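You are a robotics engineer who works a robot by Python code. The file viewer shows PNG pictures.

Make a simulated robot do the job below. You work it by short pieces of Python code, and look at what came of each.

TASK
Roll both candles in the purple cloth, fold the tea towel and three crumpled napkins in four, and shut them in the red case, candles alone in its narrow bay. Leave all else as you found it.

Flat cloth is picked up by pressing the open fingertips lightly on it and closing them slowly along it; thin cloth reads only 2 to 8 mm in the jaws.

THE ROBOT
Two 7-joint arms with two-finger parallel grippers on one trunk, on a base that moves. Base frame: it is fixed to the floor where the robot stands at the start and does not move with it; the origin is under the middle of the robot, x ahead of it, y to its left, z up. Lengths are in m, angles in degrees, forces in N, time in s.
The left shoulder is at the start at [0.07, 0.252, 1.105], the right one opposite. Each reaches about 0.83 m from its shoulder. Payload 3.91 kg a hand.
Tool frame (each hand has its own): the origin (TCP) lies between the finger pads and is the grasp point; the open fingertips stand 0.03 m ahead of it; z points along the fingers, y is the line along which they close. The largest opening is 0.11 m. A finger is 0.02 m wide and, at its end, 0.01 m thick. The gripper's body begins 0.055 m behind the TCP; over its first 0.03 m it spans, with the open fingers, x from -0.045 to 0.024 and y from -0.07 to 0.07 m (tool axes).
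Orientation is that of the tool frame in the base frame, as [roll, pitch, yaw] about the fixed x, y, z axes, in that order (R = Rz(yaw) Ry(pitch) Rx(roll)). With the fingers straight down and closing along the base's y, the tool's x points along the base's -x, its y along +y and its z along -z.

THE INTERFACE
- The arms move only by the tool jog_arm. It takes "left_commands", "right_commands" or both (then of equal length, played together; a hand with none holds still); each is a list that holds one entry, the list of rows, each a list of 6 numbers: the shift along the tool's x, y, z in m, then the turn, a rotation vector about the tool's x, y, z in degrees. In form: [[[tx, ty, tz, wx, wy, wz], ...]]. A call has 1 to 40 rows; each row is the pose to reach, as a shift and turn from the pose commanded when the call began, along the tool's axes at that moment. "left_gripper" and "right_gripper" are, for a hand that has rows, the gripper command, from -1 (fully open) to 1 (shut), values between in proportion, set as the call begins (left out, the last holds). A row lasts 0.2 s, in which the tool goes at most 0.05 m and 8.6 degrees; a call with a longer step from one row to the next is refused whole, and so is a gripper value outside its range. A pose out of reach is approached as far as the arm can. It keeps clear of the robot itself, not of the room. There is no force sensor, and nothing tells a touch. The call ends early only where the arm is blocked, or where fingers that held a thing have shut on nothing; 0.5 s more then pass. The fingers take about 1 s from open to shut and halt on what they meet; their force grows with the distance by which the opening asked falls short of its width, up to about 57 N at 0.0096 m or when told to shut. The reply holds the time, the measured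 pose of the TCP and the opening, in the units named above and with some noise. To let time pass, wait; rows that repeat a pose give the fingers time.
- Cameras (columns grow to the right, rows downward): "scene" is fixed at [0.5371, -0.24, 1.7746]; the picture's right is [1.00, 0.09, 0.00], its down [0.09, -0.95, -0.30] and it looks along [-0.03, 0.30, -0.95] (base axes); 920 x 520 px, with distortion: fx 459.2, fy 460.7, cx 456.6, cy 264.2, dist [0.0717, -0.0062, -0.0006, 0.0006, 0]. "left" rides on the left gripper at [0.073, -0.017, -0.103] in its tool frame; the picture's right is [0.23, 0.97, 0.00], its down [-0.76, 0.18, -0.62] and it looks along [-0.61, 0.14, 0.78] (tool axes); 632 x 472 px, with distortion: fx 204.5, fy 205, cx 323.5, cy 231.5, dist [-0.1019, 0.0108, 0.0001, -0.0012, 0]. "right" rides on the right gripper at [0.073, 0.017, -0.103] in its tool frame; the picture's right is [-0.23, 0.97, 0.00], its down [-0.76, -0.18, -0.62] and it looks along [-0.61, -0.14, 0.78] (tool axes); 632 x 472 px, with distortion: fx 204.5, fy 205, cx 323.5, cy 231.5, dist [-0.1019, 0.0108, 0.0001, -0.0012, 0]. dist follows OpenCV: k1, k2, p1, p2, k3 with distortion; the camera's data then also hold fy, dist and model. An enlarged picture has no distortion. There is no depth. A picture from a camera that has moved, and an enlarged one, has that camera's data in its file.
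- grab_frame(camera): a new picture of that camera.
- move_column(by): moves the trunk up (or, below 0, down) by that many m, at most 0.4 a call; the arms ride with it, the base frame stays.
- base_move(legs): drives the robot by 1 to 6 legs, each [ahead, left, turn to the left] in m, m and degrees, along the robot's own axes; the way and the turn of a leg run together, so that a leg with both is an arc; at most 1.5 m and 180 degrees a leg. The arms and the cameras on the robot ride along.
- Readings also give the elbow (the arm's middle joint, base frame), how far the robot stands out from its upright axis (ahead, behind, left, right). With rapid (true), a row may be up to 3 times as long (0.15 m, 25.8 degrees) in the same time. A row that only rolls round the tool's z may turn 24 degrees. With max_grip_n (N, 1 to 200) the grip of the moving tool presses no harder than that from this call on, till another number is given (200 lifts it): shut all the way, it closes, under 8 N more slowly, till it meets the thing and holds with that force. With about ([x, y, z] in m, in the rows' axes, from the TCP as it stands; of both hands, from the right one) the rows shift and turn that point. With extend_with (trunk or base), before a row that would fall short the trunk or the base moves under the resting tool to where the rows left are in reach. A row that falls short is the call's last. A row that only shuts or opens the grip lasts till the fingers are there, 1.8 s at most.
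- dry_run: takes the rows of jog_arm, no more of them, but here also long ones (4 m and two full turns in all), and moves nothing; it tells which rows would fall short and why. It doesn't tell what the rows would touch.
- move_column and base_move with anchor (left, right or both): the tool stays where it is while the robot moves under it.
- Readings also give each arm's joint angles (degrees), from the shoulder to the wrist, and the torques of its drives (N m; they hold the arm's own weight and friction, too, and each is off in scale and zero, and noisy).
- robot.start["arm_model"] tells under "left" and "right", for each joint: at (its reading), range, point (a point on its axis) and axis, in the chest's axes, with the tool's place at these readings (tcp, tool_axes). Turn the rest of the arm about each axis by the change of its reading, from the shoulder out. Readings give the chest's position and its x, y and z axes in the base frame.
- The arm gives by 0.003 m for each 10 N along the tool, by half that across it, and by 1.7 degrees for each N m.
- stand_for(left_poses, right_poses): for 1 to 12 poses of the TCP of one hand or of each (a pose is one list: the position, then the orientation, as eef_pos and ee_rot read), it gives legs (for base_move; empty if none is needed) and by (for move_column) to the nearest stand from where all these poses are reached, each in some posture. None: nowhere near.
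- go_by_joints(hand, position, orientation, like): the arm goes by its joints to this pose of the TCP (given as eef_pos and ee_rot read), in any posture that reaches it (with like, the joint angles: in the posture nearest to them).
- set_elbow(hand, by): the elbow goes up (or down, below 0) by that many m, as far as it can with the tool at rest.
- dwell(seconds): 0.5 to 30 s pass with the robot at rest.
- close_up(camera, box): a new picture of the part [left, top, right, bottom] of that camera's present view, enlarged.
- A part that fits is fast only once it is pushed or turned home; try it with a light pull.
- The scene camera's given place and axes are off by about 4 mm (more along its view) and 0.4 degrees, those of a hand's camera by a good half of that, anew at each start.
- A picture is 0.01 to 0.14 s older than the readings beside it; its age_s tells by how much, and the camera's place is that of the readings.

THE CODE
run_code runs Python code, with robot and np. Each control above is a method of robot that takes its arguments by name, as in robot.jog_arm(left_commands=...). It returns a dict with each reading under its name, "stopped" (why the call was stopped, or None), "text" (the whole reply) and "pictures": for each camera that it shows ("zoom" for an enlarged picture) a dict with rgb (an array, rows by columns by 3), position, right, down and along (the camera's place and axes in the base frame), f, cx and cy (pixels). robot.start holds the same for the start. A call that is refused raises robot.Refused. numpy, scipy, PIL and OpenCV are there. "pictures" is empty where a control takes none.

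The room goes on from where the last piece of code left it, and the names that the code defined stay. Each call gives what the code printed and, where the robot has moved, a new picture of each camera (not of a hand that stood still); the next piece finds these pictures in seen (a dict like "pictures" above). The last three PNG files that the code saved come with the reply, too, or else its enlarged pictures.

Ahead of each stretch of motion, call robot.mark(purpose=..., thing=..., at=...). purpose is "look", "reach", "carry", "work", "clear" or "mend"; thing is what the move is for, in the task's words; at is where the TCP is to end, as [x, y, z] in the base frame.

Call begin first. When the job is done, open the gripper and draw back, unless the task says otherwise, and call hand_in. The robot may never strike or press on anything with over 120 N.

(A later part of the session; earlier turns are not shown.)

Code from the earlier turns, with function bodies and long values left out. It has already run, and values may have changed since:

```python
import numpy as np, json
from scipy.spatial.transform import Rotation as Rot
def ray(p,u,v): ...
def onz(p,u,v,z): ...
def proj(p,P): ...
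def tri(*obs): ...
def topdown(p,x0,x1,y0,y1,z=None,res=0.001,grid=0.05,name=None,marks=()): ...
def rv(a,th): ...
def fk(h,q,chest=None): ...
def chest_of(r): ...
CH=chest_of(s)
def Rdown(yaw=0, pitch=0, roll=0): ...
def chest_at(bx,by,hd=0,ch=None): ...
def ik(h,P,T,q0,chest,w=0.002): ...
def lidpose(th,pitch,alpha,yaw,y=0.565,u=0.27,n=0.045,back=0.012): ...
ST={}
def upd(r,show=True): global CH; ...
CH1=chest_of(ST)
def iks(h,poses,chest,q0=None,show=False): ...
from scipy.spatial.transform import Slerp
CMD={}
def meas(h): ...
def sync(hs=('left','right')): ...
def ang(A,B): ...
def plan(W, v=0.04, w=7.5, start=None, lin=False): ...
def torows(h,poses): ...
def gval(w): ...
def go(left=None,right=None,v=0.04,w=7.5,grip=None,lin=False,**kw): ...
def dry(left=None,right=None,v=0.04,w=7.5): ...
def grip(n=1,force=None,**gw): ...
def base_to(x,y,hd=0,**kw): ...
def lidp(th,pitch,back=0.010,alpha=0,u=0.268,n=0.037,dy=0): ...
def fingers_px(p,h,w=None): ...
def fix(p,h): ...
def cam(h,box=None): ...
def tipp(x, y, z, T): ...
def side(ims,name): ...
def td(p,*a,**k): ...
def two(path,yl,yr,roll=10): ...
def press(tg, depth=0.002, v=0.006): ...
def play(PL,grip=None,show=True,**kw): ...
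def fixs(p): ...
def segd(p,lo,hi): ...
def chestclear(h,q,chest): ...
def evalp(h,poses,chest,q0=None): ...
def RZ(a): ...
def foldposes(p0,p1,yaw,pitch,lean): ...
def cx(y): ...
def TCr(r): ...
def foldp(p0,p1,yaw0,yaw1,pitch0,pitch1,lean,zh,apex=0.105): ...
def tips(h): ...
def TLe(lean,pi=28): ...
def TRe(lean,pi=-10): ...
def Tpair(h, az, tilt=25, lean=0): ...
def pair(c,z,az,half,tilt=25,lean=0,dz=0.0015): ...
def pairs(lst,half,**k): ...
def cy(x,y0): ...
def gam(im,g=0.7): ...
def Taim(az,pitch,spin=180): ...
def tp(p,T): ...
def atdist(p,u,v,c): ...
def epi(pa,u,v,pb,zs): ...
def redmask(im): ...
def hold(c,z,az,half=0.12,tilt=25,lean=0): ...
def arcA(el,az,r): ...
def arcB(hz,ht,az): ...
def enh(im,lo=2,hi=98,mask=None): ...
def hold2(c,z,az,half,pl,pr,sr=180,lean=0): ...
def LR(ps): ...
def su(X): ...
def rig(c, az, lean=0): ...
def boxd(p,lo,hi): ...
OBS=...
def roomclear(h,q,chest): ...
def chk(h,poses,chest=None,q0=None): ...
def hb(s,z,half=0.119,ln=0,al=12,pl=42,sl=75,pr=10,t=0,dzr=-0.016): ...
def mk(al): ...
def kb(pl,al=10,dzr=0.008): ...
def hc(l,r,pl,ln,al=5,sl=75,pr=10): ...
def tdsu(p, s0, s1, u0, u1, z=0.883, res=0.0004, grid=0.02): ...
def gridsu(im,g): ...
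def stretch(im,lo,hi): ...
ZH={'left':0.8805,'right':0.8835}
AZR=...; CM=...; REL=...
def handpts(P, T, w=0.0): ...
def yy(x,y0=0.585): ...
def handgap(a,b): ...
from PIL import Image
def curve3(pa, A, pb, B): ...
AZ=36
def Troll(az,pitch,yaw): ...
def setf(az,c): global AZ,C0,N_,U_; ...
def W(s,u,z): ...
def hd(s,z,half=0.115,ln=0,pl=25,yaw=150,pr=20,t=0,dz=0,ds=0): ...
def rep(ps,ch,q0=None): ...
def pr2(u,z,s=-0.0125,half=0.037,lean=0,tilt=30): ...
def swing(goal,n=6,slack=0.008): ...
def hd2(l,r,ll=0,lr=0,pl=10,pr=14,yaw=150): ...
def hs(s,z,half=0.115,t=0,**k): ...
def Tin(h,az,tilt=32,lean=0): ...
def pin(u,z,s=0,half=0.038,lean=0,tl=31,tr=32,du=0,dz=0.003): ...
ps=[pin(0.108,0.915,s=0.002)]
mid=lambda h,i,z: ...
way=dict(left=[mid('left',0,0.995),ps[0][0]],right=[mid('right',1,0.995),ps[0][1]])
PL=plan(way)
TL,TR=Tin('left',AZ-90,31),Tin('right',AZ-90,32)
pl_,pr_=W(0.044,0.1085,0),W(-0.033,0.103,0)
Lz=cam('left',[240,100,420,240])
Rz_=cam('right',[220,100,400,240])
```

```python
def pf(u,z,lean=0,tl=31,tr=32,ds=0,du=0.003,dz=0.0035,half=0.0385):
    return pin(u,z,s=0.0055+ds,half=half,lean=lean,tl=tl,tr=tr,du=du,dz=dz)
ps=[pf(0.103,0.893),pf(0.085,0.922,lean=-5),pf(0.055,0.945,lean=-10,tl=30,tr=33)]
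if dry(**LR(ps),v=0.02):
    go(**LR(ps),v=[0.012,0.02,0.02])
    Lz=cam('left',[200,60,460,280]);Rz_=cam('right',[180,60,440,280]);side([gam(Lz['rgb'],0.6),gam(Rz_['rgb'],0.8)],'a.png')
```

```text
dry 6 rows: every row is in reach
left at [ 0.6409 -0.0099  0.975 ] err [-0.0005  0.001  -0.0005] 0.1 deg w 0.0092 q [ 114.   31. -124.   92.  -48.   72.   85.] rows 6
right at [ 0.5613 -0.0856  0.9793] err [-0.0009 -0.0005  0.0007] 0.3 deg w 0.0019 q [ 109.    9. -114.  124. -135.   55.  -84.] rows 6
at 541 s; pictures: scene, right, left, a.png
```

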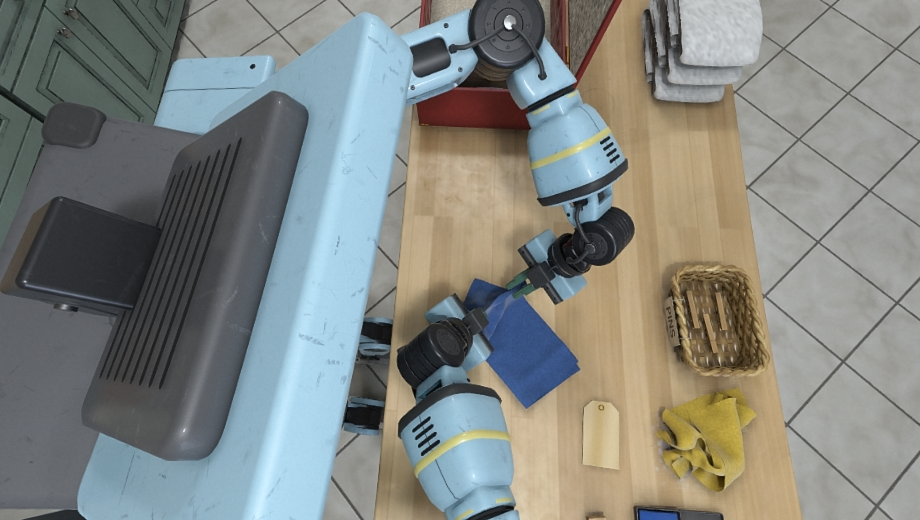

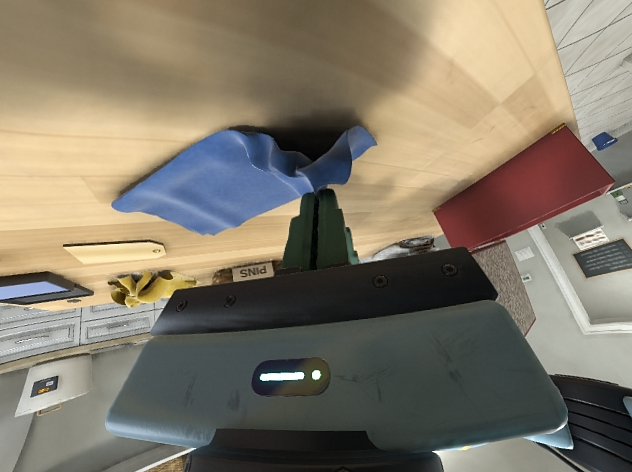

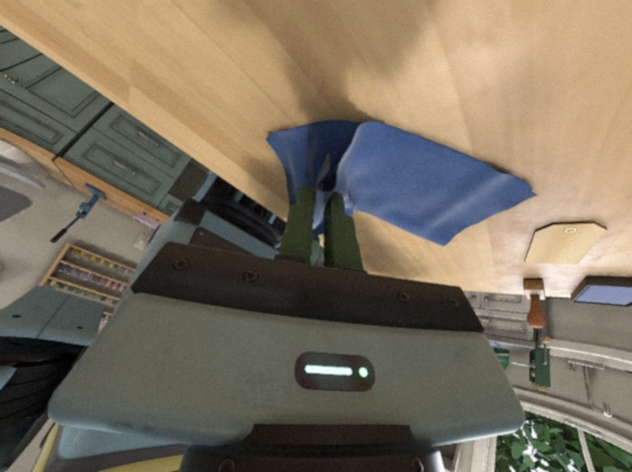

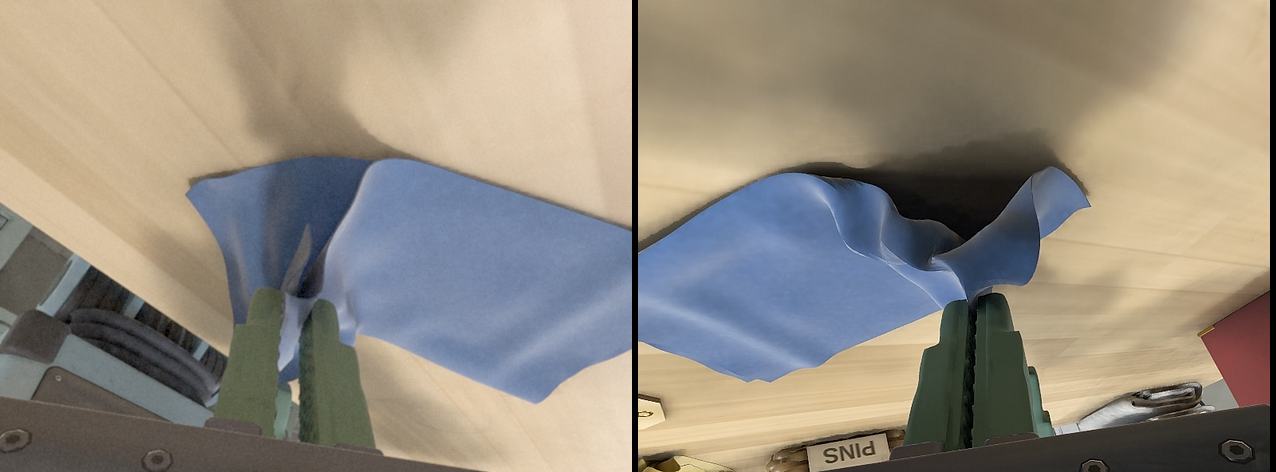

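```python
ps=[pf(0.088,0.92,lean=-5),pf(0.106,0.893),pf(0.107,0.8785)]
robot.mark(purpose='mend',thing='left end of the half-folded blue napkin',at=list(ps[-1][0][0]))
if dry(**LR(ps),v=0.02):
    go(**LR(ps),v=[0.022,0.02,0.008])
    grip(left=0.046,right=0.046)
    ps=[pf(0.112,0.895),pf(0.07,0.93)]
    go(**LR(ps),v=[0.015,0.03])
    Sz=cam('scene',[440,220,660,440]);Image.fromarray(gam(Sz['rgb'],0.8)).save('sz.png')
    Lz=cam('left',[160,60,460,280]);Rz_=cam('right',[180,60,480,280]);side([gam(Lz['rgb'],0.6),gam(Rz_['rgb'],0.8)],'a.png')
```

```text
dry 6 rows: every row is in reach
left at [0.6053 0.0333 0.91  ] err [-0.0001  0.0006  0.0006] 0.1 deg w 0.0092 q [ 108.   43. -126.  101.  -56.   58.   78.] rows 6
right at [ 0.525  -0.0418  0.9136] err [-0.0013 -0.0002  0.0009] 0.3 deg w 0.0019 q [ 102.   -8. -119.  115. -140.   66.  -79.] rows 6
left at [0.6053 0.0334 0.91  ] err [-0.0001  0.0007  0.0006] 0.1 deg w 0.0462 q [ 108.   43. -126.  101.  -56.   58.   78.] rows 1
right at [ 0.5253 -0.042   0.9133] err [-0.001  -0.0004  0.0006] 0.2 deg w 0.0462 q [ 102.   -7. -119.  115. -140.   66.  -79.] rows 1
left at [0.6286 0.0055 0.9607] err [-0.0006  0.0012 -0.0002] 0.1 deg w 0.0462 q [ 112.   40. -122.  100.  -52.   63.   81.] rows 4
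right at [ 0.5488 -0.0701  0.9646] err [-0.0013 -0.0002  0.0004] 0.3 deg w 0.0464 q [ 109.    0. -115.  121. -134.   65.  -83.] rows 4
at 549 s; pictures: scene, right, left, sz.png, a.png
```

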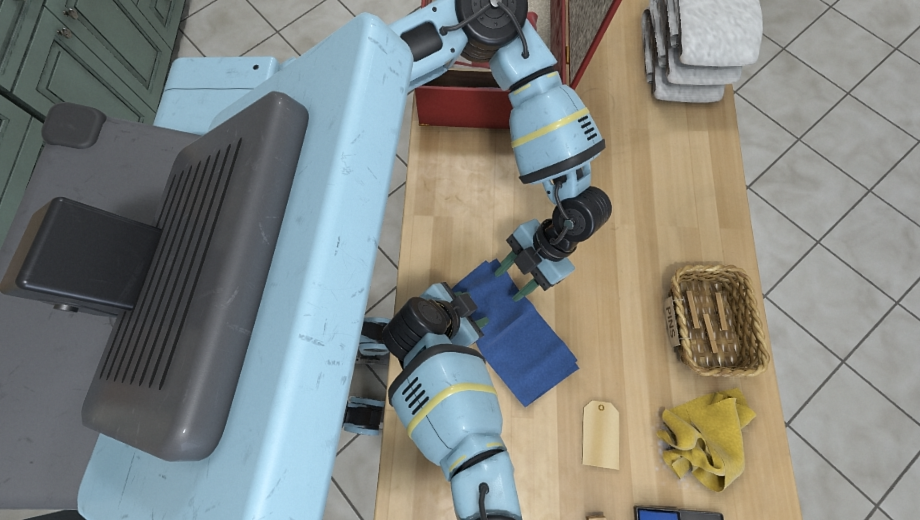

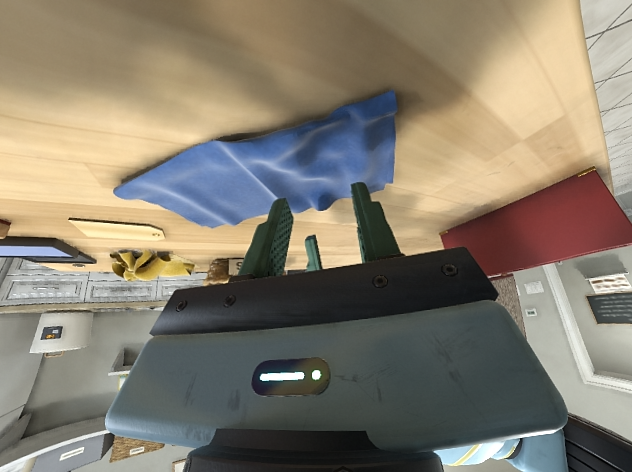

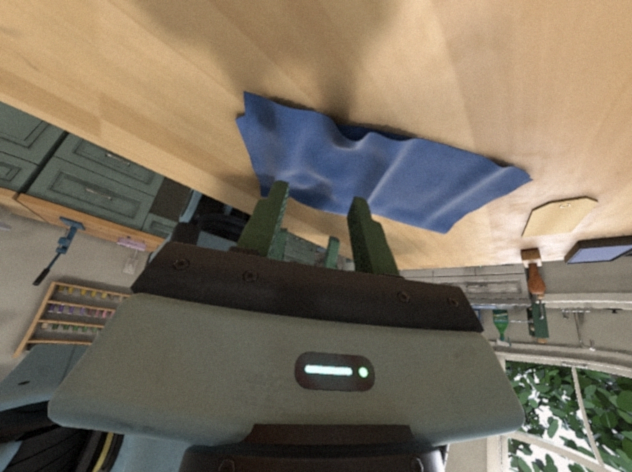

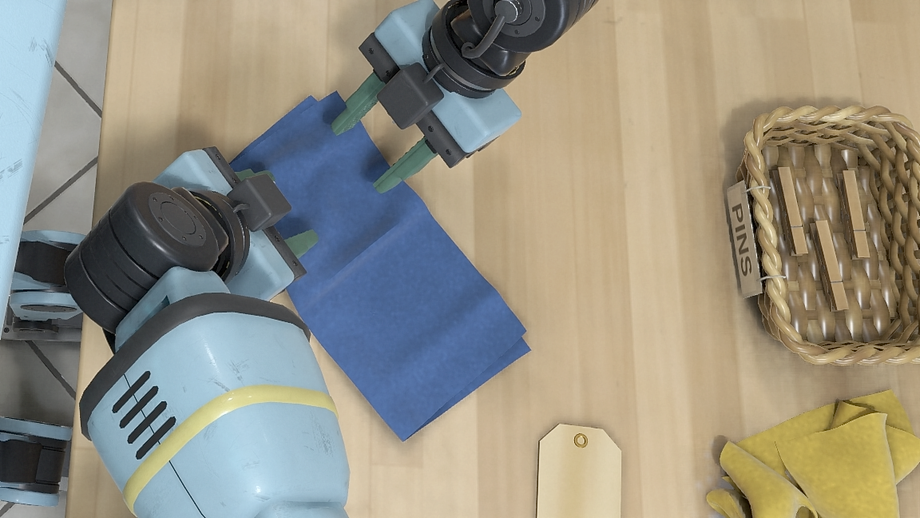

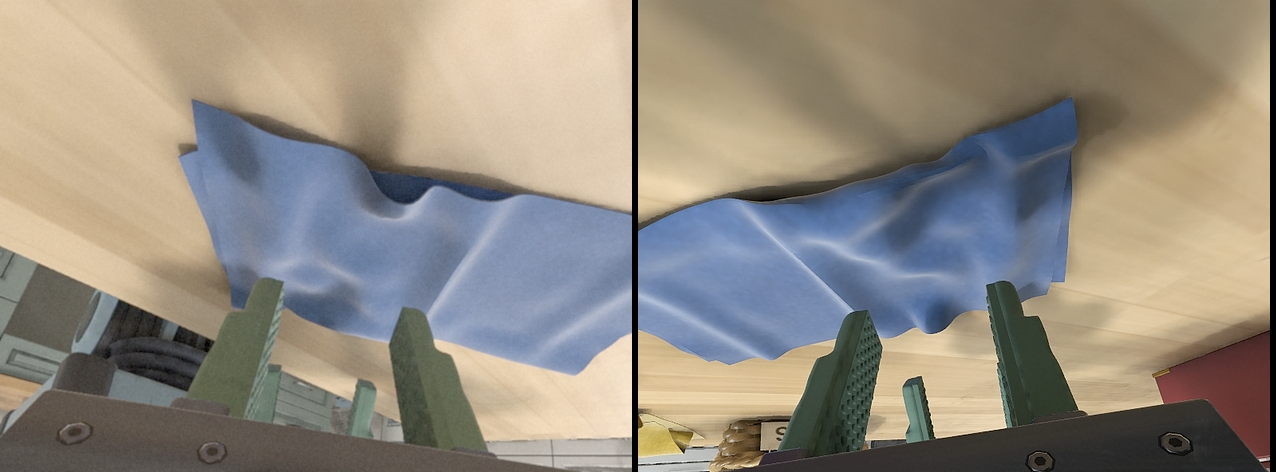

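```python
im,g=tdsu(Sz,-0.10,0.10,-0.18,0.18,z=0.883);Image.fromarray(gridsu(gam(im,0.8),g)).save('a.png')
L=cam('left');R=cam('right')
a,g=tdsu(L,-0.09,0.10,-0.16,0.17,z=0.881,res=0.0004,grid=0.02);Image.fromarray(gridsu(gam(a,0.6),g)).save('b.png')
b,g=tdsu(R,-0.09,0.10,-0.16,0.17,z=0.886,res=0.0004,grid=0.02);Image.fromarray(gridsu(gam(b,0.8),g)).save('c.png')
```

```text
at 549 s; pictures: a.png, b.png, c.png
```

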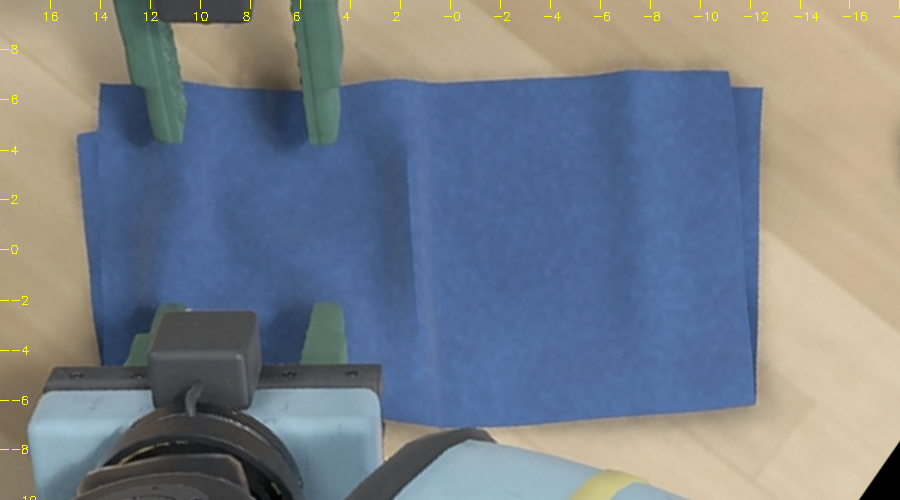

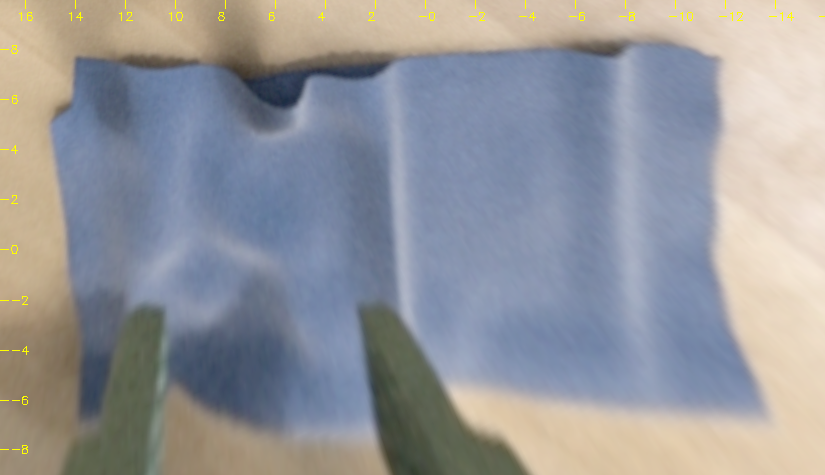

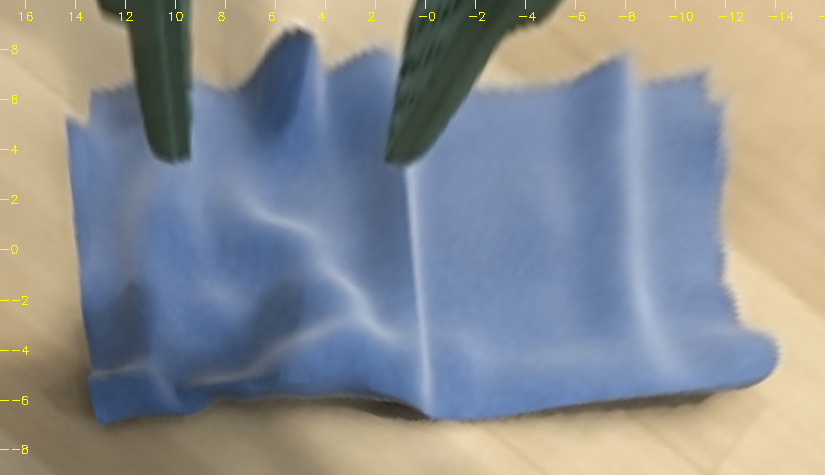

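```python
TL,TR=Tin('left',AZ-90,18),Tin('right',AZ-90,18)
pl_,pr_=W(0.044,0.0135,0),W(-0.048,0.008,0)
up=(tipp(*pl_[:2],0.91,TL),tipp(*pr_[:2],0.915,TR));print(handgap(*up))
robot.mark(purpose='reach',thing='middle of the half-folded blue napkin',at=list(tipp(*pl_[:2],0.881,TL)[0]))
if dry(**LR([up])):
    go(**LR([up]),grip=dict(left=0.07,right=0.07))
    press({'left':(pl_[0],pl_[1],TL),'right':(pr_[0],pr_[1],TR)},depth=0.003)
    Lz=cam('left',[200,80,460,260]);Rz_=cam('right',[180,80,440,260]);side([gam(Lz['rgb'],0.6),gam(Rz_['rgb'],0.8)],'a.png')
```

```text
0.059
dry 2 rows: every row is in reach
left at [ 0.662  -0.0447  0.9415] err [-0.0007  0.0005 -0.0001] 0.3 deg w 0.0702 q [ 114.   27. -126.   96.  -60.   56.   92.] rows 2
right at [ 0.581  -0.1204  0.9476] err [-0.0006  0.0001  0.001 ] 0.4 deg w 0.0705 q [ 112.    6. -118.  115. -113.   57. -102.] rows 2
give {'left': np.float64(0.0022), 'right': np.float64(0.0019)}
left tips [ 0.6558 -0.05    0.8828] low corner z 0.8797
right tips [ 0.588  -0.1145  0.8855] low corner z 0.8824
at 551 s; pictures: scene, right, left, a.png
```

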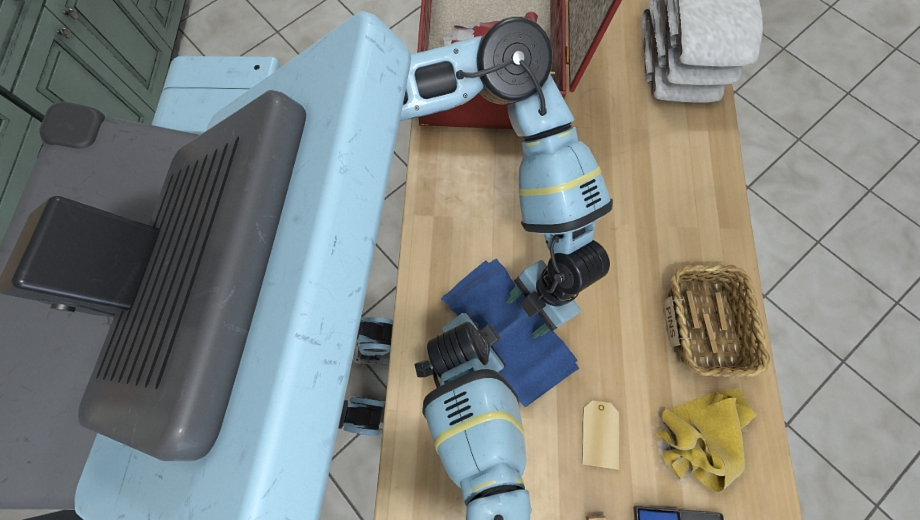

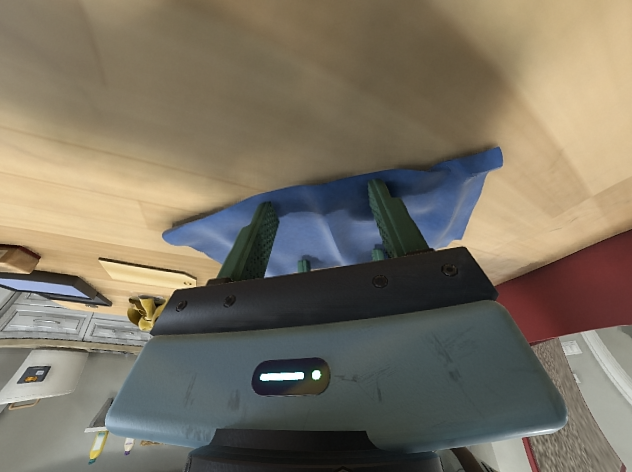

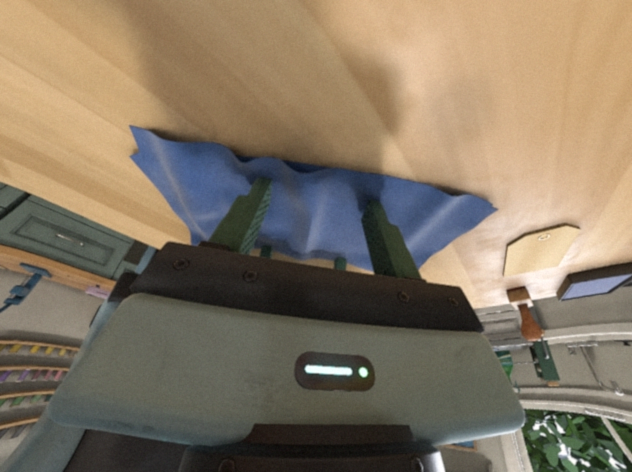

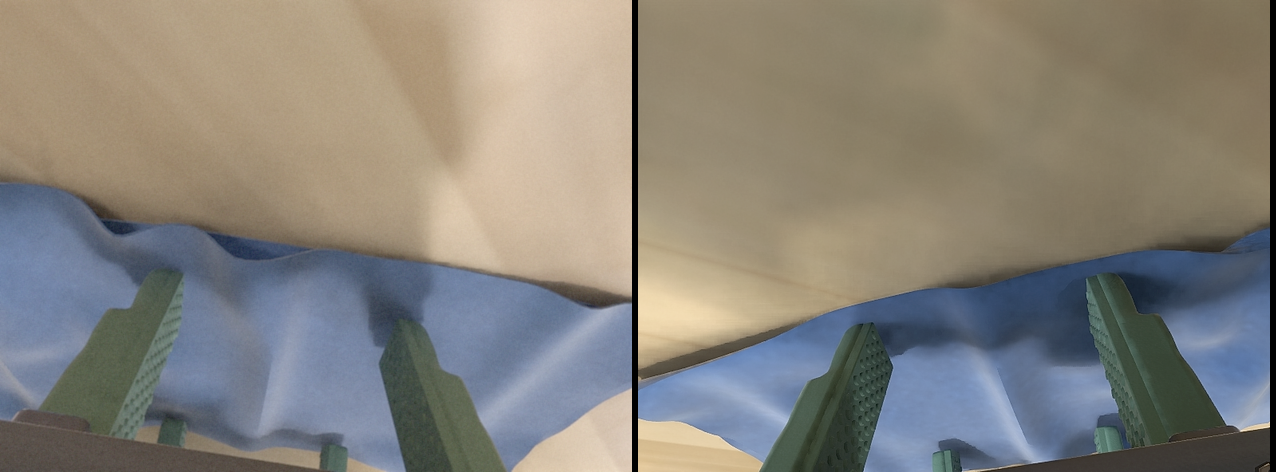

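```python
robot.mark(purpose='work',thing='second fold of the blue napkin',at=list(CMD['left'][0]))
grip(left=0,right=0,force=7)
Lz=cam('left',[200,80,460,260]);Rz_=cam('right',[180,80,440,260]);side([gam(Lz['rgb'],0.6),gam(Rz_['rgb'],0.8)],'a.png')
Sz=cam('scene',[440,220,660,440]);Image.fromarray(gam(Sz['rgb'],0.8)).save('sz.png')
```

```text
left at [ 0.6626 -0.0446  0.9113] err [-0.0001  0.0006  0.0022] 0.3 deg w 0.0116 q [ 111.   26. -127.   94.  -62.   53.   92.] rows 1
right at [ 0.5808 -0.1205  0.9142] err [-0.0008  0.      0.0021] 0.4 deg w 0.0027 q [ 109.    5. -121.  113. -118.   55. -100.] rows 1
at 556 s; pictures: scene, right, left, a.png, sz.png
```

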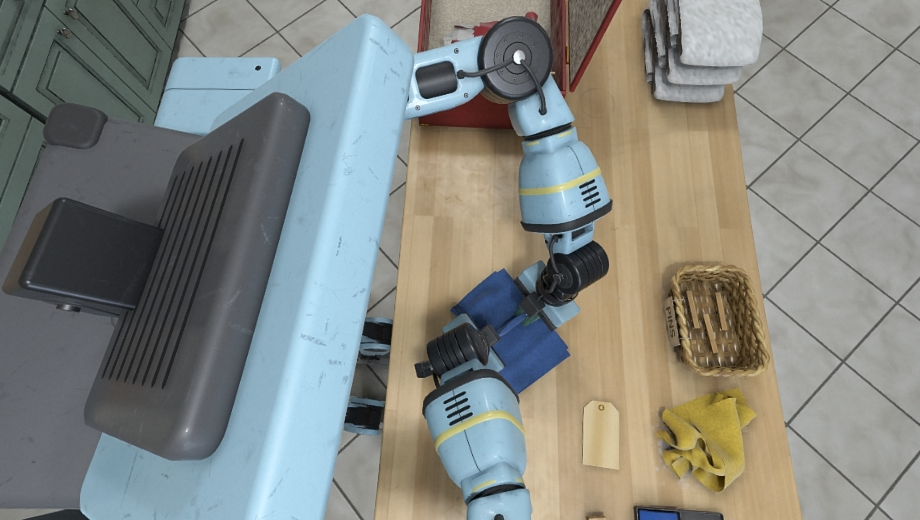

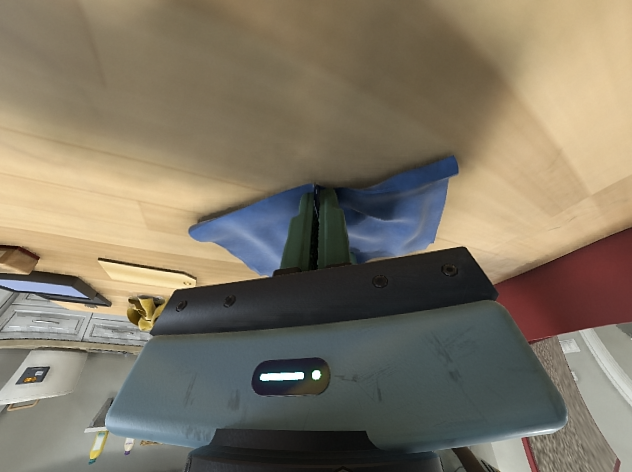

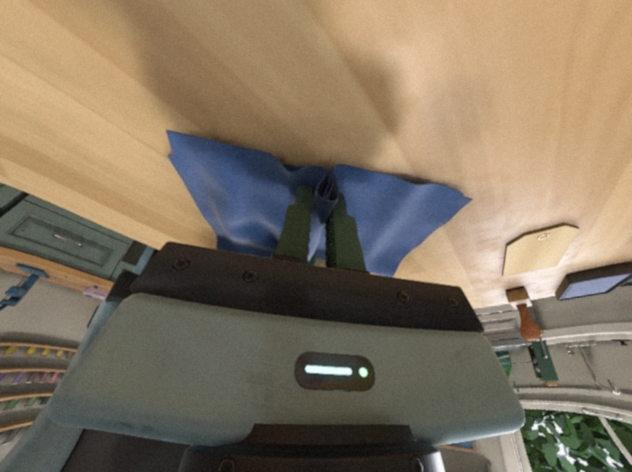

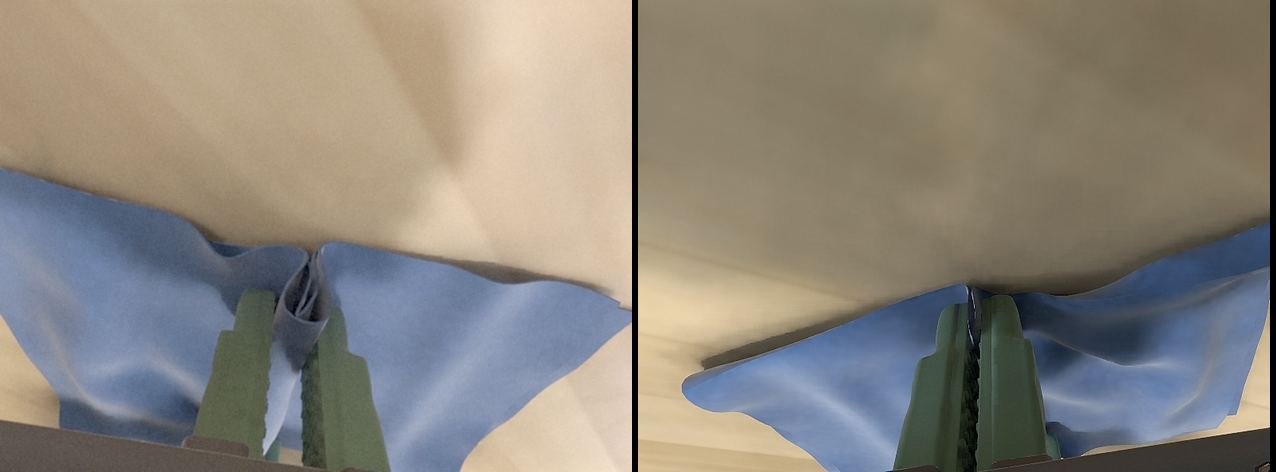

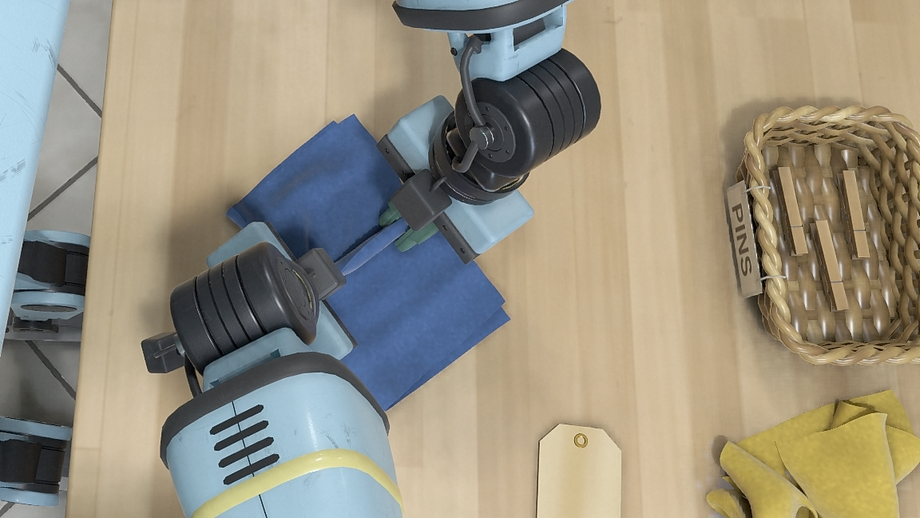

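```python
grip(left=0,right=0,force=35)
def setrig(az):
    global CM,REL,AZR
    tl,tr=[CMD[h][0]+0.03*CMD[h][1][:,2] for h in('left','right')]
    CM=(tl+tr)/2;AZR=az;REL={h:(CMD[h][0]-CM,CMD[h][1]) for h in('left','right')}
setrig(AZ-90);print(CM)
ch=chest_at(0.14,0.45,0,CH1)
ps=[rig(CM+[0,0,0.03],AZR),rig(CM+[0.002,0.005,0.12],AZR+8),rig((0.63,-0.065,1.10),-15),rig((0.635,-0.05,1.15),2.5)]
qe={h:iks(h,[p[i] for p in ps],CH)[1] for h,i in(('left',0),('right',1))}
print(rep(ps,CH))
lay=[rig((0.56,0.565,1.14),2.5,10),rig((0.63,0.57,1.02),2.5,30),rig((0.59,0.57,1.0),2.5,30),rig((0.55,0.57,0.96),2.5,25),rig((0.535,0.57,0.925),2.5,20)]
print(rep(lay,ch,qe))
for h,i in(('left',0),('right',1)): print(chk(h,[p[i] for p in lay],ch,qe[h]))
if dry(**LR(ps),v=0.035):
    robot.mark(purpose='carry',thing='folded blue napkin',at=list(rig((0.54,0.57,0.925),2.5)[0][0]))
    go(**LR(ps),v=[0.015,0.03,0.035,0.035],w=6)
    Lz=cam('left',[160,0,480,260]);Rz_=cam('right',[160,0,480,260]);side([gam(Lz['rgb'],0.6),gam(Rz_['rgb'],0.8)],'a.png')
    Sz=cam('scene',[440,200,660,400]);Image.fromarray(gam(Sz['rgb'],0.8)).save('sz.png')
```

```text
left at [ 0.6626 -0.0446  0.9113] err [-0.0001  0.0006  0.0022] 0.3 deg w 0.0095 q [ 112.   26. -127.   94.  -62.   53.   92.] rows 1
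right at [ 0.5804 -0.1206  0.9141] err [-0.0012 -0.0001  0.002 ] 0.3 deg w 0.0027 q [ 109.    5. -121.  113. -118.   55. -100.] rows 1
[ 0.6222 -0.0829  0.8821]
[('l', 0.0, 0.123, 95.0, 116.0, 26.0, 60.0, [153, 44, -129, 116, -49, 61, 145]), ('r', 0.043, 0.067, 102.0, 117.0, 5.0, 92.0, [104, 11, -69, 103, -90, 93, -170])]
[('l', 0.0, 0.145, 121.0, 134.0, 44.0, 64.0, [81, 58, -90, 132, -128, 63, 169]), ('r', 0.037, 0.071, 102.0, 112.0, 7.0, 71.0, [112, 7, -118, 111, -121, 50, -157])]
({'case': -0.037, 'lid': 0.07}, array([  81.,   58.,  -90.,  132., -128.,   63.,  169.]), array([0.35, 0.97, 1.16]))
({'case': -0.032, 'lid': 0.06}, array([ 112.,    7., -118.,  111., -121.,   50., -157.]), array([0.5 , 0.18, 1.27]))
dry 10 rows: right hand would fall short: row 9, 10 (row 9: joint 7 at its end (1 is at the shoulder); short by 0.021 m and 7.0 degrees; another posture of the arm reaches the last pose; with extend_with the robot looks for a place from which the rows are in reach)
at 557 s; pictures: scene
```

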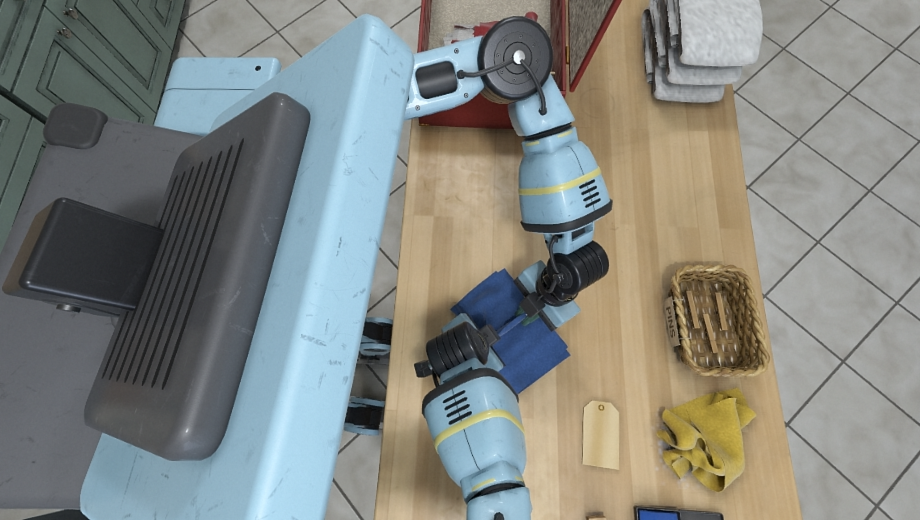

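```python
print({k:v for k,v in ST.items() if 'stand' in k})
print(OBS)
ps=[rig(CM+[0,0,0.03],AZR),rig(CM+[0.002,0.003,0.12],AZR+8),rig((0.635,-0.09,1.10),-22),rig((0.645,-0.105,1.15),-10)]
qe={h:iks(h,[p[i] for p in ps],CH)[1] for h,i in(('left',0),('right',1))}
print(rep(ps,CH));dry(**LR(ps))
for b in [(0.14,0.43,12.5),(0.12,0.42,12.5),(0.10,0.42,12.5)]:
    ch=chest_at(*b,CH1)
    lay=[rig((0.56,0.565,1.14),2.5,10),rig((0.63,0.57,1.02),2.5,30),rig((0.59,0.57,1.0),2.5,30),rig((0.55,0.57,0.96),2.5,25),rig((0.535,0.57,0.925),2.5,20)]
    print(b)
    for h,i in(('left',0),('right',1)): iks(h,[p[i] for p in lay],ch,qe[h],show=True)
```

```text
{'stands out': [0.53, 0.28, 0.45, 0.33]}
{'case': ([0.385, 0.358, 0.8], [0.71, 0.795, 1.003]), 'lid': ([0.695, 0.365, 1.0], [0.75, 0.8, 1.31]), 'table': ([0.385, -0.5, 0.8], [1.11, 0.9, 0.879]), 'basket': ([0.925, -0.135, 0.8], [1.11, 0.085, 0.965]), 'stamp': ([0.77, -0.45, 0.8], [0.83, -0.39, 0.957])}
[('l', 0.0, 0.123, 95.0, 107.0, 26.0, 62.0, [145, 34, -123, 107, -45, 63, 134]), ('r', 0.009, 0.067, 106.0, 117.0, 5.0, 97.0, [100, 18, -63, 107, -90, 98, -170])]
dry 8 rows: every row is in reach
(0.14, 0.43, 12.5)
    [0.55  0.62  1.166] e 0.000 a 0 [ 146.   32. -124.  109.  -54.   52.  137.] elbow [0.3  0.88 1.42]
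    [0.612 0.625 1.042] e 0.000 a 0 [ 125.   33. -125.  111. -106.   35.  164.] elbow [0.35 0.9  1.33]
    [0.572 0.625 1.022] e 0.000 a 0 [ 119.   39. -119.  120. -118.   42.  170.] elbow [0.33 0.92 1.29]
    [0.534 0.625 0.983] e 0.000 a 0 [ 110.   42. -115.  124. -120.   46.  170.] elbow [0.32 0.94 1.26]
    [0.521 0.625 0.949] e 0.000 a 0 [ 107.   41. -117.  122. -118.   45.  169.] elbow [0.33 0.93 1.24]
    [0.56 0.51 1.17] e 0.007 a 4 [ 115.   25.  -84.  111.  -90.   80. -170.] elbow [0.54 0.15 1.3 ]
    [0.62  0.514 1.047] e 0.000 a 0 [ 105.   25.  -98.  112. -124.   69. -170.] elbow [0.55 0.15 1.24]
    [0.58  0.514 1.027] e 0.000 a 0 [ 103.   24.  -99.  118. -129.   73. -163.] elbow [0.55 0.15 1.23]
    [0.542 0.514 0.988] e 0.000 a 0 [  99.   23. -101.  120. -130.   73. -158.] elbow [0.55 0.16 1.21]
    [0.53  0.514 0.954] e 0.000 a 0 [  95.   22. -103.  118. -130.   70. -159.] elbow [0.55 0.16 1.18]
(0.12, 0.42, 12.5)
    [0.55  0.62  1.166] e 0.000 a 0 [ 144.   32. -124.  105.  -53.   54.  134.] elbow [0.29 0.87 1.41]
    [0.612 0.625 1.042] e 0.000 a 0 [ 126.   31. -127.  107. -101.   32.  158.] elbow [0.33 0.88 1.34]
    [0.572 0.625 1.022] e 0.000 a 0 [ 124.   36. -126.  115. -113.   35.  168.] elbow [0.32 0.9  1.32]
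    [0.534 0.625 0.983] e 0.000 a 0 [ 118.   38. -125.  119. -116.   38.  170.] elbow [0.31 0.91 1.29]
    [0.521 0.625 0.949] e 0.000 a 0 [ 115.   37. -127.  117. -113.   36.  168.] elbow [0.32 0.91 1.28]
    [0.56 0.51 1.17] e 0.010 a 6 [ 118.   23.  -88.  108.  -90.   77. -170.] elbow [0.52 0.14 1.32]
    [0.62  0.514 1.047] e 0.000 a 0 [ 111.   22. -104.  107. -120.   63. -170.] elbow [0.53 0.15 1.27]
    [0.58  0.514 1.027] e 0.000 a 0 [ 109.   22. -105.  113. -126.   66. -162.] elbow [0.53 0.16 1.26]
    [0.542 0.514 0.988] e 0.000 a 0 [ 105.   20. -107.  116. -127.   66. -158.] elbow [0.53 0.16 1.24]
    [0.53  0.514 0.954] e 0.000 a 0 [ 101.   20. -108.  114. -126.   63. -158.] elbow [0.53 0.16 1.21]
(0.1, 0.42, 12.5)
    [0.55  0.62  1.166] e 0.000 a 0 [ 142.   30. -123.  100.  -52.   55.  131.] elbow [0.28 0.86 1.41]
    [0.612 0.625 1.042] e 0.000 a 0 [ 127.   28. -129.  102.  -94.   29.  153.] elbow [0.32 0.87 1.34]
    [0.572 0.625 1.022] e 0.000 a 0 [ 125.   33. -129.  111. -109.   31.  166.] elbow [0.31 0.89 1.33]
    [0.534 0.625 0.983] e 0.000 a 0 [ 122.   34. -130.  115. -112.   32.  169.] elbow [0.31 0.9  1.31]
    [0.521 0.625 0.949] e 0.000 a 0 [ 119.   33. -132.  113. -109.   31.  166.] elbow [0.32 0.89 1.3 ]
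    [0.56 0.51 1.17] e 0.014 a 8 [ 120.   24.  -92.  106.  -90.   73. -170.] elbow [0.5  0.14 1.33]
    [0.62  0.514 1.047] e 0.000 a 0 [ 117.   20. -112.  103. -116.   55. -170.] elbow [0.51 0.16 1.3 ]
    [0.58  0.514 1.027] e 0.000 a 0 [ 115.   20. -113.  110. -122.   58. -161.] elbow [0.51 0.16 1.29]
    [0.542 0.514 0.988] e 0.000 a 0 [ 111.   19. -114.  112. -124.   58. -157.] elbow [0.51 0.17 1.27]
    [0.53  0.514 0.954] e 0.000 a 0 [ 107.   18. -115.  110. -122.   55. -157.] elbow [0.51 0.17 1.25]
at 557 s; pictures: scene
```

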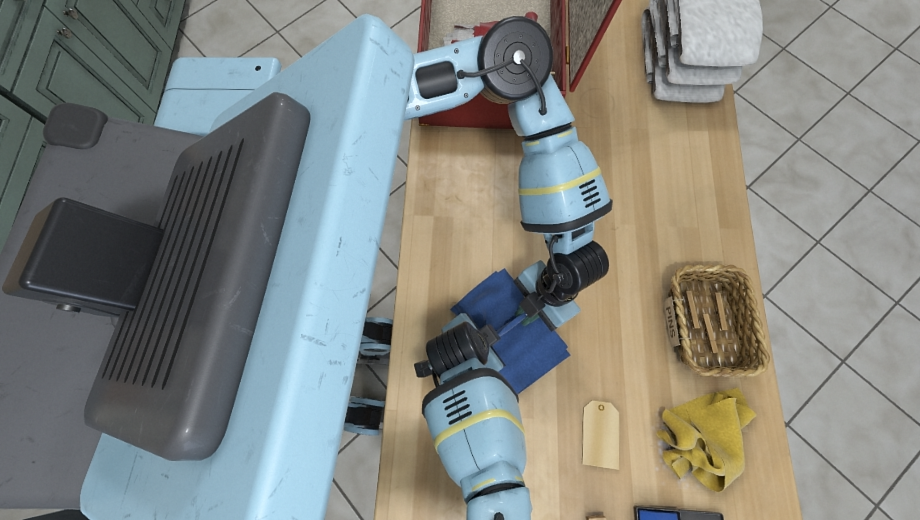

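```python
ps=[rig(CM+[0,0,0.03],AZR),rig(CM+[0.002,0.003,0.12],AZR+6),rig((0.645,-0.10,1.09),-30),rig((0.665,-0.115,1.14),-20)]
qe={h:iks(h,[p[i] for p in ps],CH)[1] for h,i in(('left',0),('right',1))}
print(rep(ps,CH));dry(**LR(ps))
for b in [(0.15,0.38,22),(0.13,0.36,22),(0.15,0.35,27)]:
    ch=chest_at(*b,CH1)
    lay=[rig((0.56,0.565,1.14),2.5,10),rig((0.63,0.57,1.02),2.5,30),rig((0.59,0.57,1.0),2.5,30),rig((0.55,0.57,0.96),2.5,25),rig((0.535,0.57,0.925),2.5,20)]
    print(b)
    for h,i in(('left',0),('right',1)): iks(h,[p[i] for p in lay],ch,qe[h],show=True)
```

```text
[('l', 0.0, 0.123, 95.0, 101.0, 26.0, 67.0, [139, 30, -120, 98, -45, 67, 122]), ('r', 0.0, 0.067, 106.0, 117.0, 5.0, 71.0, [124, 24, -94, 106, -74, 71, -168])]
dry 8 rows: every row is in reach
(0.15, 0.38, 22)
    [0.55  0.62  1.166] e 0.000 a 0 [ 140.   28. -120.  101.  -51.   56.  125.] elbow [0.26 0.84 1.41]
    [0.612 0.625 1.042] e 0.000 a 0 [ 127.   26. -128.  103.  -89.   27.  144.] elbow [0.3  0.85 1.34]
    [0.572 0.625 1.022] e 0.000 a 0 [ 125.   30. -128.  112. -105.   28.  157.] elbow [0.29 0.87 1.33]
    [0.534 0.625 0.983] e 0.000 a 0 [ 123.   32. -130.  116. -108.   29.  160.] elbow [0.28 0.87 1.31]
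    [0.521 0.625 0.949] e 0.000 a 0 [ 120.   30. -132.  114. -104.   29.  157.] elbow [0.29 0.87 1.3 ]
    [0.56 0.51 1.17] e 0.000 a 0 [ 127.   27.  -97.  112.  -83.   71. -167.] elbow [0.58 0.14 1.36]
    [0.62  0.514 1.047] e 0.000 a 0 [ 115.   25. -109.  114. -122.   66. -156.] elbow [0.6  0.16 1.29]
    [0.58  0.514 1.027] e 0.000 a 0 [ 113.   23. -110.  120. -126.   70. -148.] elbow [0.6  0.18 1.28]
    [0.542 0.514 0.988] e 0.000 a 0 [ 108.   21. -111.  121. -128.   70. -143.] elbow [0.6  0.19 1.25]
    [0.53  0.514 0.954] e 0.000 a 0 [ 104.   20. -112.  119. -128.   67. -143.] elbow [0.6  0.19 1.23]
(0.13, 0.36, 22)
    [0.55  0.62  1.166] e 0.000 a 0 [ 138.   28. -120.   95.  -50.   59.  121.] elbow [0.25 0.82 1.4 ]
    [0.612 0.625 1.042] e 0.000 a 0 [ 127.   24. -131.   97.  -78.   25.  132.] elbow [0.29 0.82 1.35]
    [0.572 0.625 1.022] e 0.000 a 0 [ 129.   27. -134.  107.  -93.   22.  147.] elbow [0.27 0.83 1.35]
    [0.534 0.625 0.983] e 0.000 a 0 [ 127.   29. -137.  111.  -98.   22.  151.] elbow [0.27 0.84 1.34]
    [0.521 0.625 0.949] e 0.000 a 0 [ 123.   28. -137.  109.  -93.   23.  147.] elbow [0.28 0.84 1.32]
    [0.56 0.51 1.17] e 0.000 a 0 [ 118.   25.  -88.  105.  -88.   78. -170.] elbow [0.57 0.15 1.32]
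    [0.62  0.514 1.047] e 0.000 a 0 [ 108.   24. -101.  108. -123.   70. -163.] elbow [0.58 0.15 1.26]
    [0.58  0.514 1.027] e 0.000 a 0 [ 106.   23. -102.  113. -127.   74. -156.] elbow [0.58 0.16 1.24]
    [0.542 0.514 0.988] e 0.000 a 0 [ 102.   21. -103.  115. -129.   73. -151.] elbow [0.58 0.17 1.22]
    [0.53  0.514 0.954] e 0.000 a 0 [  98.   20. -104.  113. -128.   70. -151.] elbow [0.58 0.17 1.2 ]
(0.15, 0.35, 27)
    [0.55  0.62  1.166] e 0.000 a 0 [ 137.   25. -118.   94.  -49.   60.  118.] elbow [0.24 0.81 1.4 ]
    [0.612 0.625 1.042] e 0.000 a 0 [ 126.   21. -129.   96.  -74.   25.  127.] elbow [0.28 0.81 1.34]
    [0.572 0.625 1.022] e 0.000 a 0 [ 129.   23. -135.  106.  -87.   20.  140.] elbow [0.27 0.82 1.36]
    [0.534 0.625 0.983] e 0.000 a 0 [ 128.   24. -138.  110.  -92.   19.  145.] elbow [0.27 0.82 1.34]
    [0.521 0.625 0.949] e 0.000 a 0 [ 123.   24. -138.  108.  -87.   21.  140.] elbow [0.27 0.83 1.32]
    [0.56 0.51 1.17] e 0.000 a 0 [ 127.   28.  -98.  111.  -84.   72. -163.] elbow [0.6  0.15 1.36]
    [0.62  0.514 1.047] e 0.000 a 0 [ 116.   26. -110.  114. -121.   68. -152.] elbow [0.61 0.17 1.3 ]
    [0.58  0.514 1.027] e 0.000 a 0 [ 114.   23. -111.  119. -126.   71. -144.] elbow [0.61 0.19 1.29]
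    [0.542 0.514 0.988] e 0.000 a 0 [ 109.   21. -112.  120. -127.   71. -139.] elbow [0.61 0.2  1.26]
    [0.53  0.514 0.954] e 0.000 a 0 [ 105.   20. -113.  118. -128.   67. -139.] elbow [0.61 0.2  1.23]
at 557 s; pictures: scene
```

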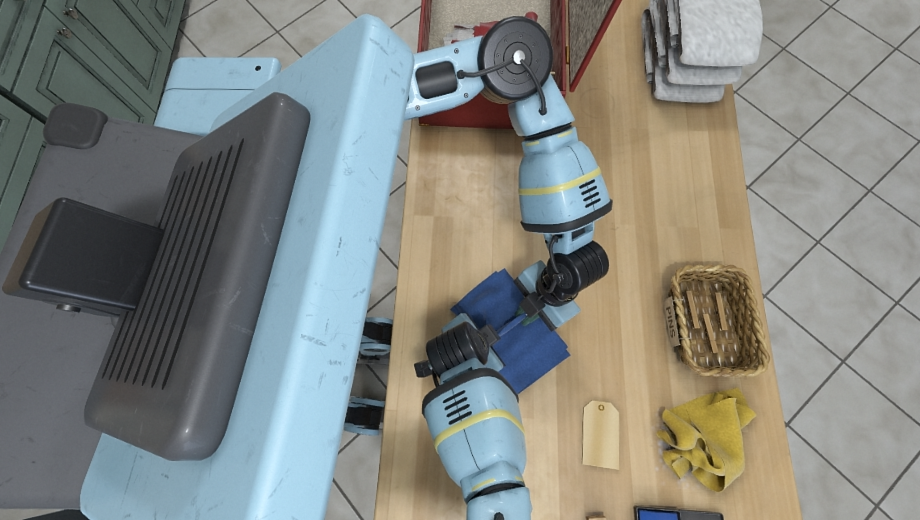

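```python
ps=[rig(CM+[0,0,0.03],AZR),rig(CM+[0.002,0.0,0.12],AZR+6),rig((0.635,-0.11,1.09),-31),rig((0.65,-0.125,1.14),-22.5)]
if dry(**LR(ps),v=0.035):
    robot.mark(purpose='carry',thing='folded blue napkin',at=list(rig((0.54,0.57,0.925),2.5)[0][0]))
    go(**LR(ps),v=[0.015,0.03,0.035,0.035],w=6)
    Lz=cam('left',[160,0,480,260]);Rz_=cam('right',[160,0,480,260]);side([gam(Lz['rgb'],0.6),gam(Rz_['rgb'],0.8)],'a.png')
    Sz=cam('scene',[440,230,660,430]);Image.fromarray(gam(Sz['rgb'],0.8)).save('sz.png')
```

```text
dry 9 rows: every row is in reach
left at [ 0.668  -0.072   1.1677] err [-0.0006  0.0009  0.0007] 0.1 deg w 0.0081 q [ 139.   29. -118.  100.  -45.   67.  122.] rows 10
right at [ 0.6309 -0.1767  1.1708] err [-0.0005  0.0004  0.0008] 0.3 deg w 0.0027 q [ 129.   26.  -98.  111.  -72.   68. -163.] rows 10
at 560 s; pictures: scene, right, left, a.png, sz.png
```

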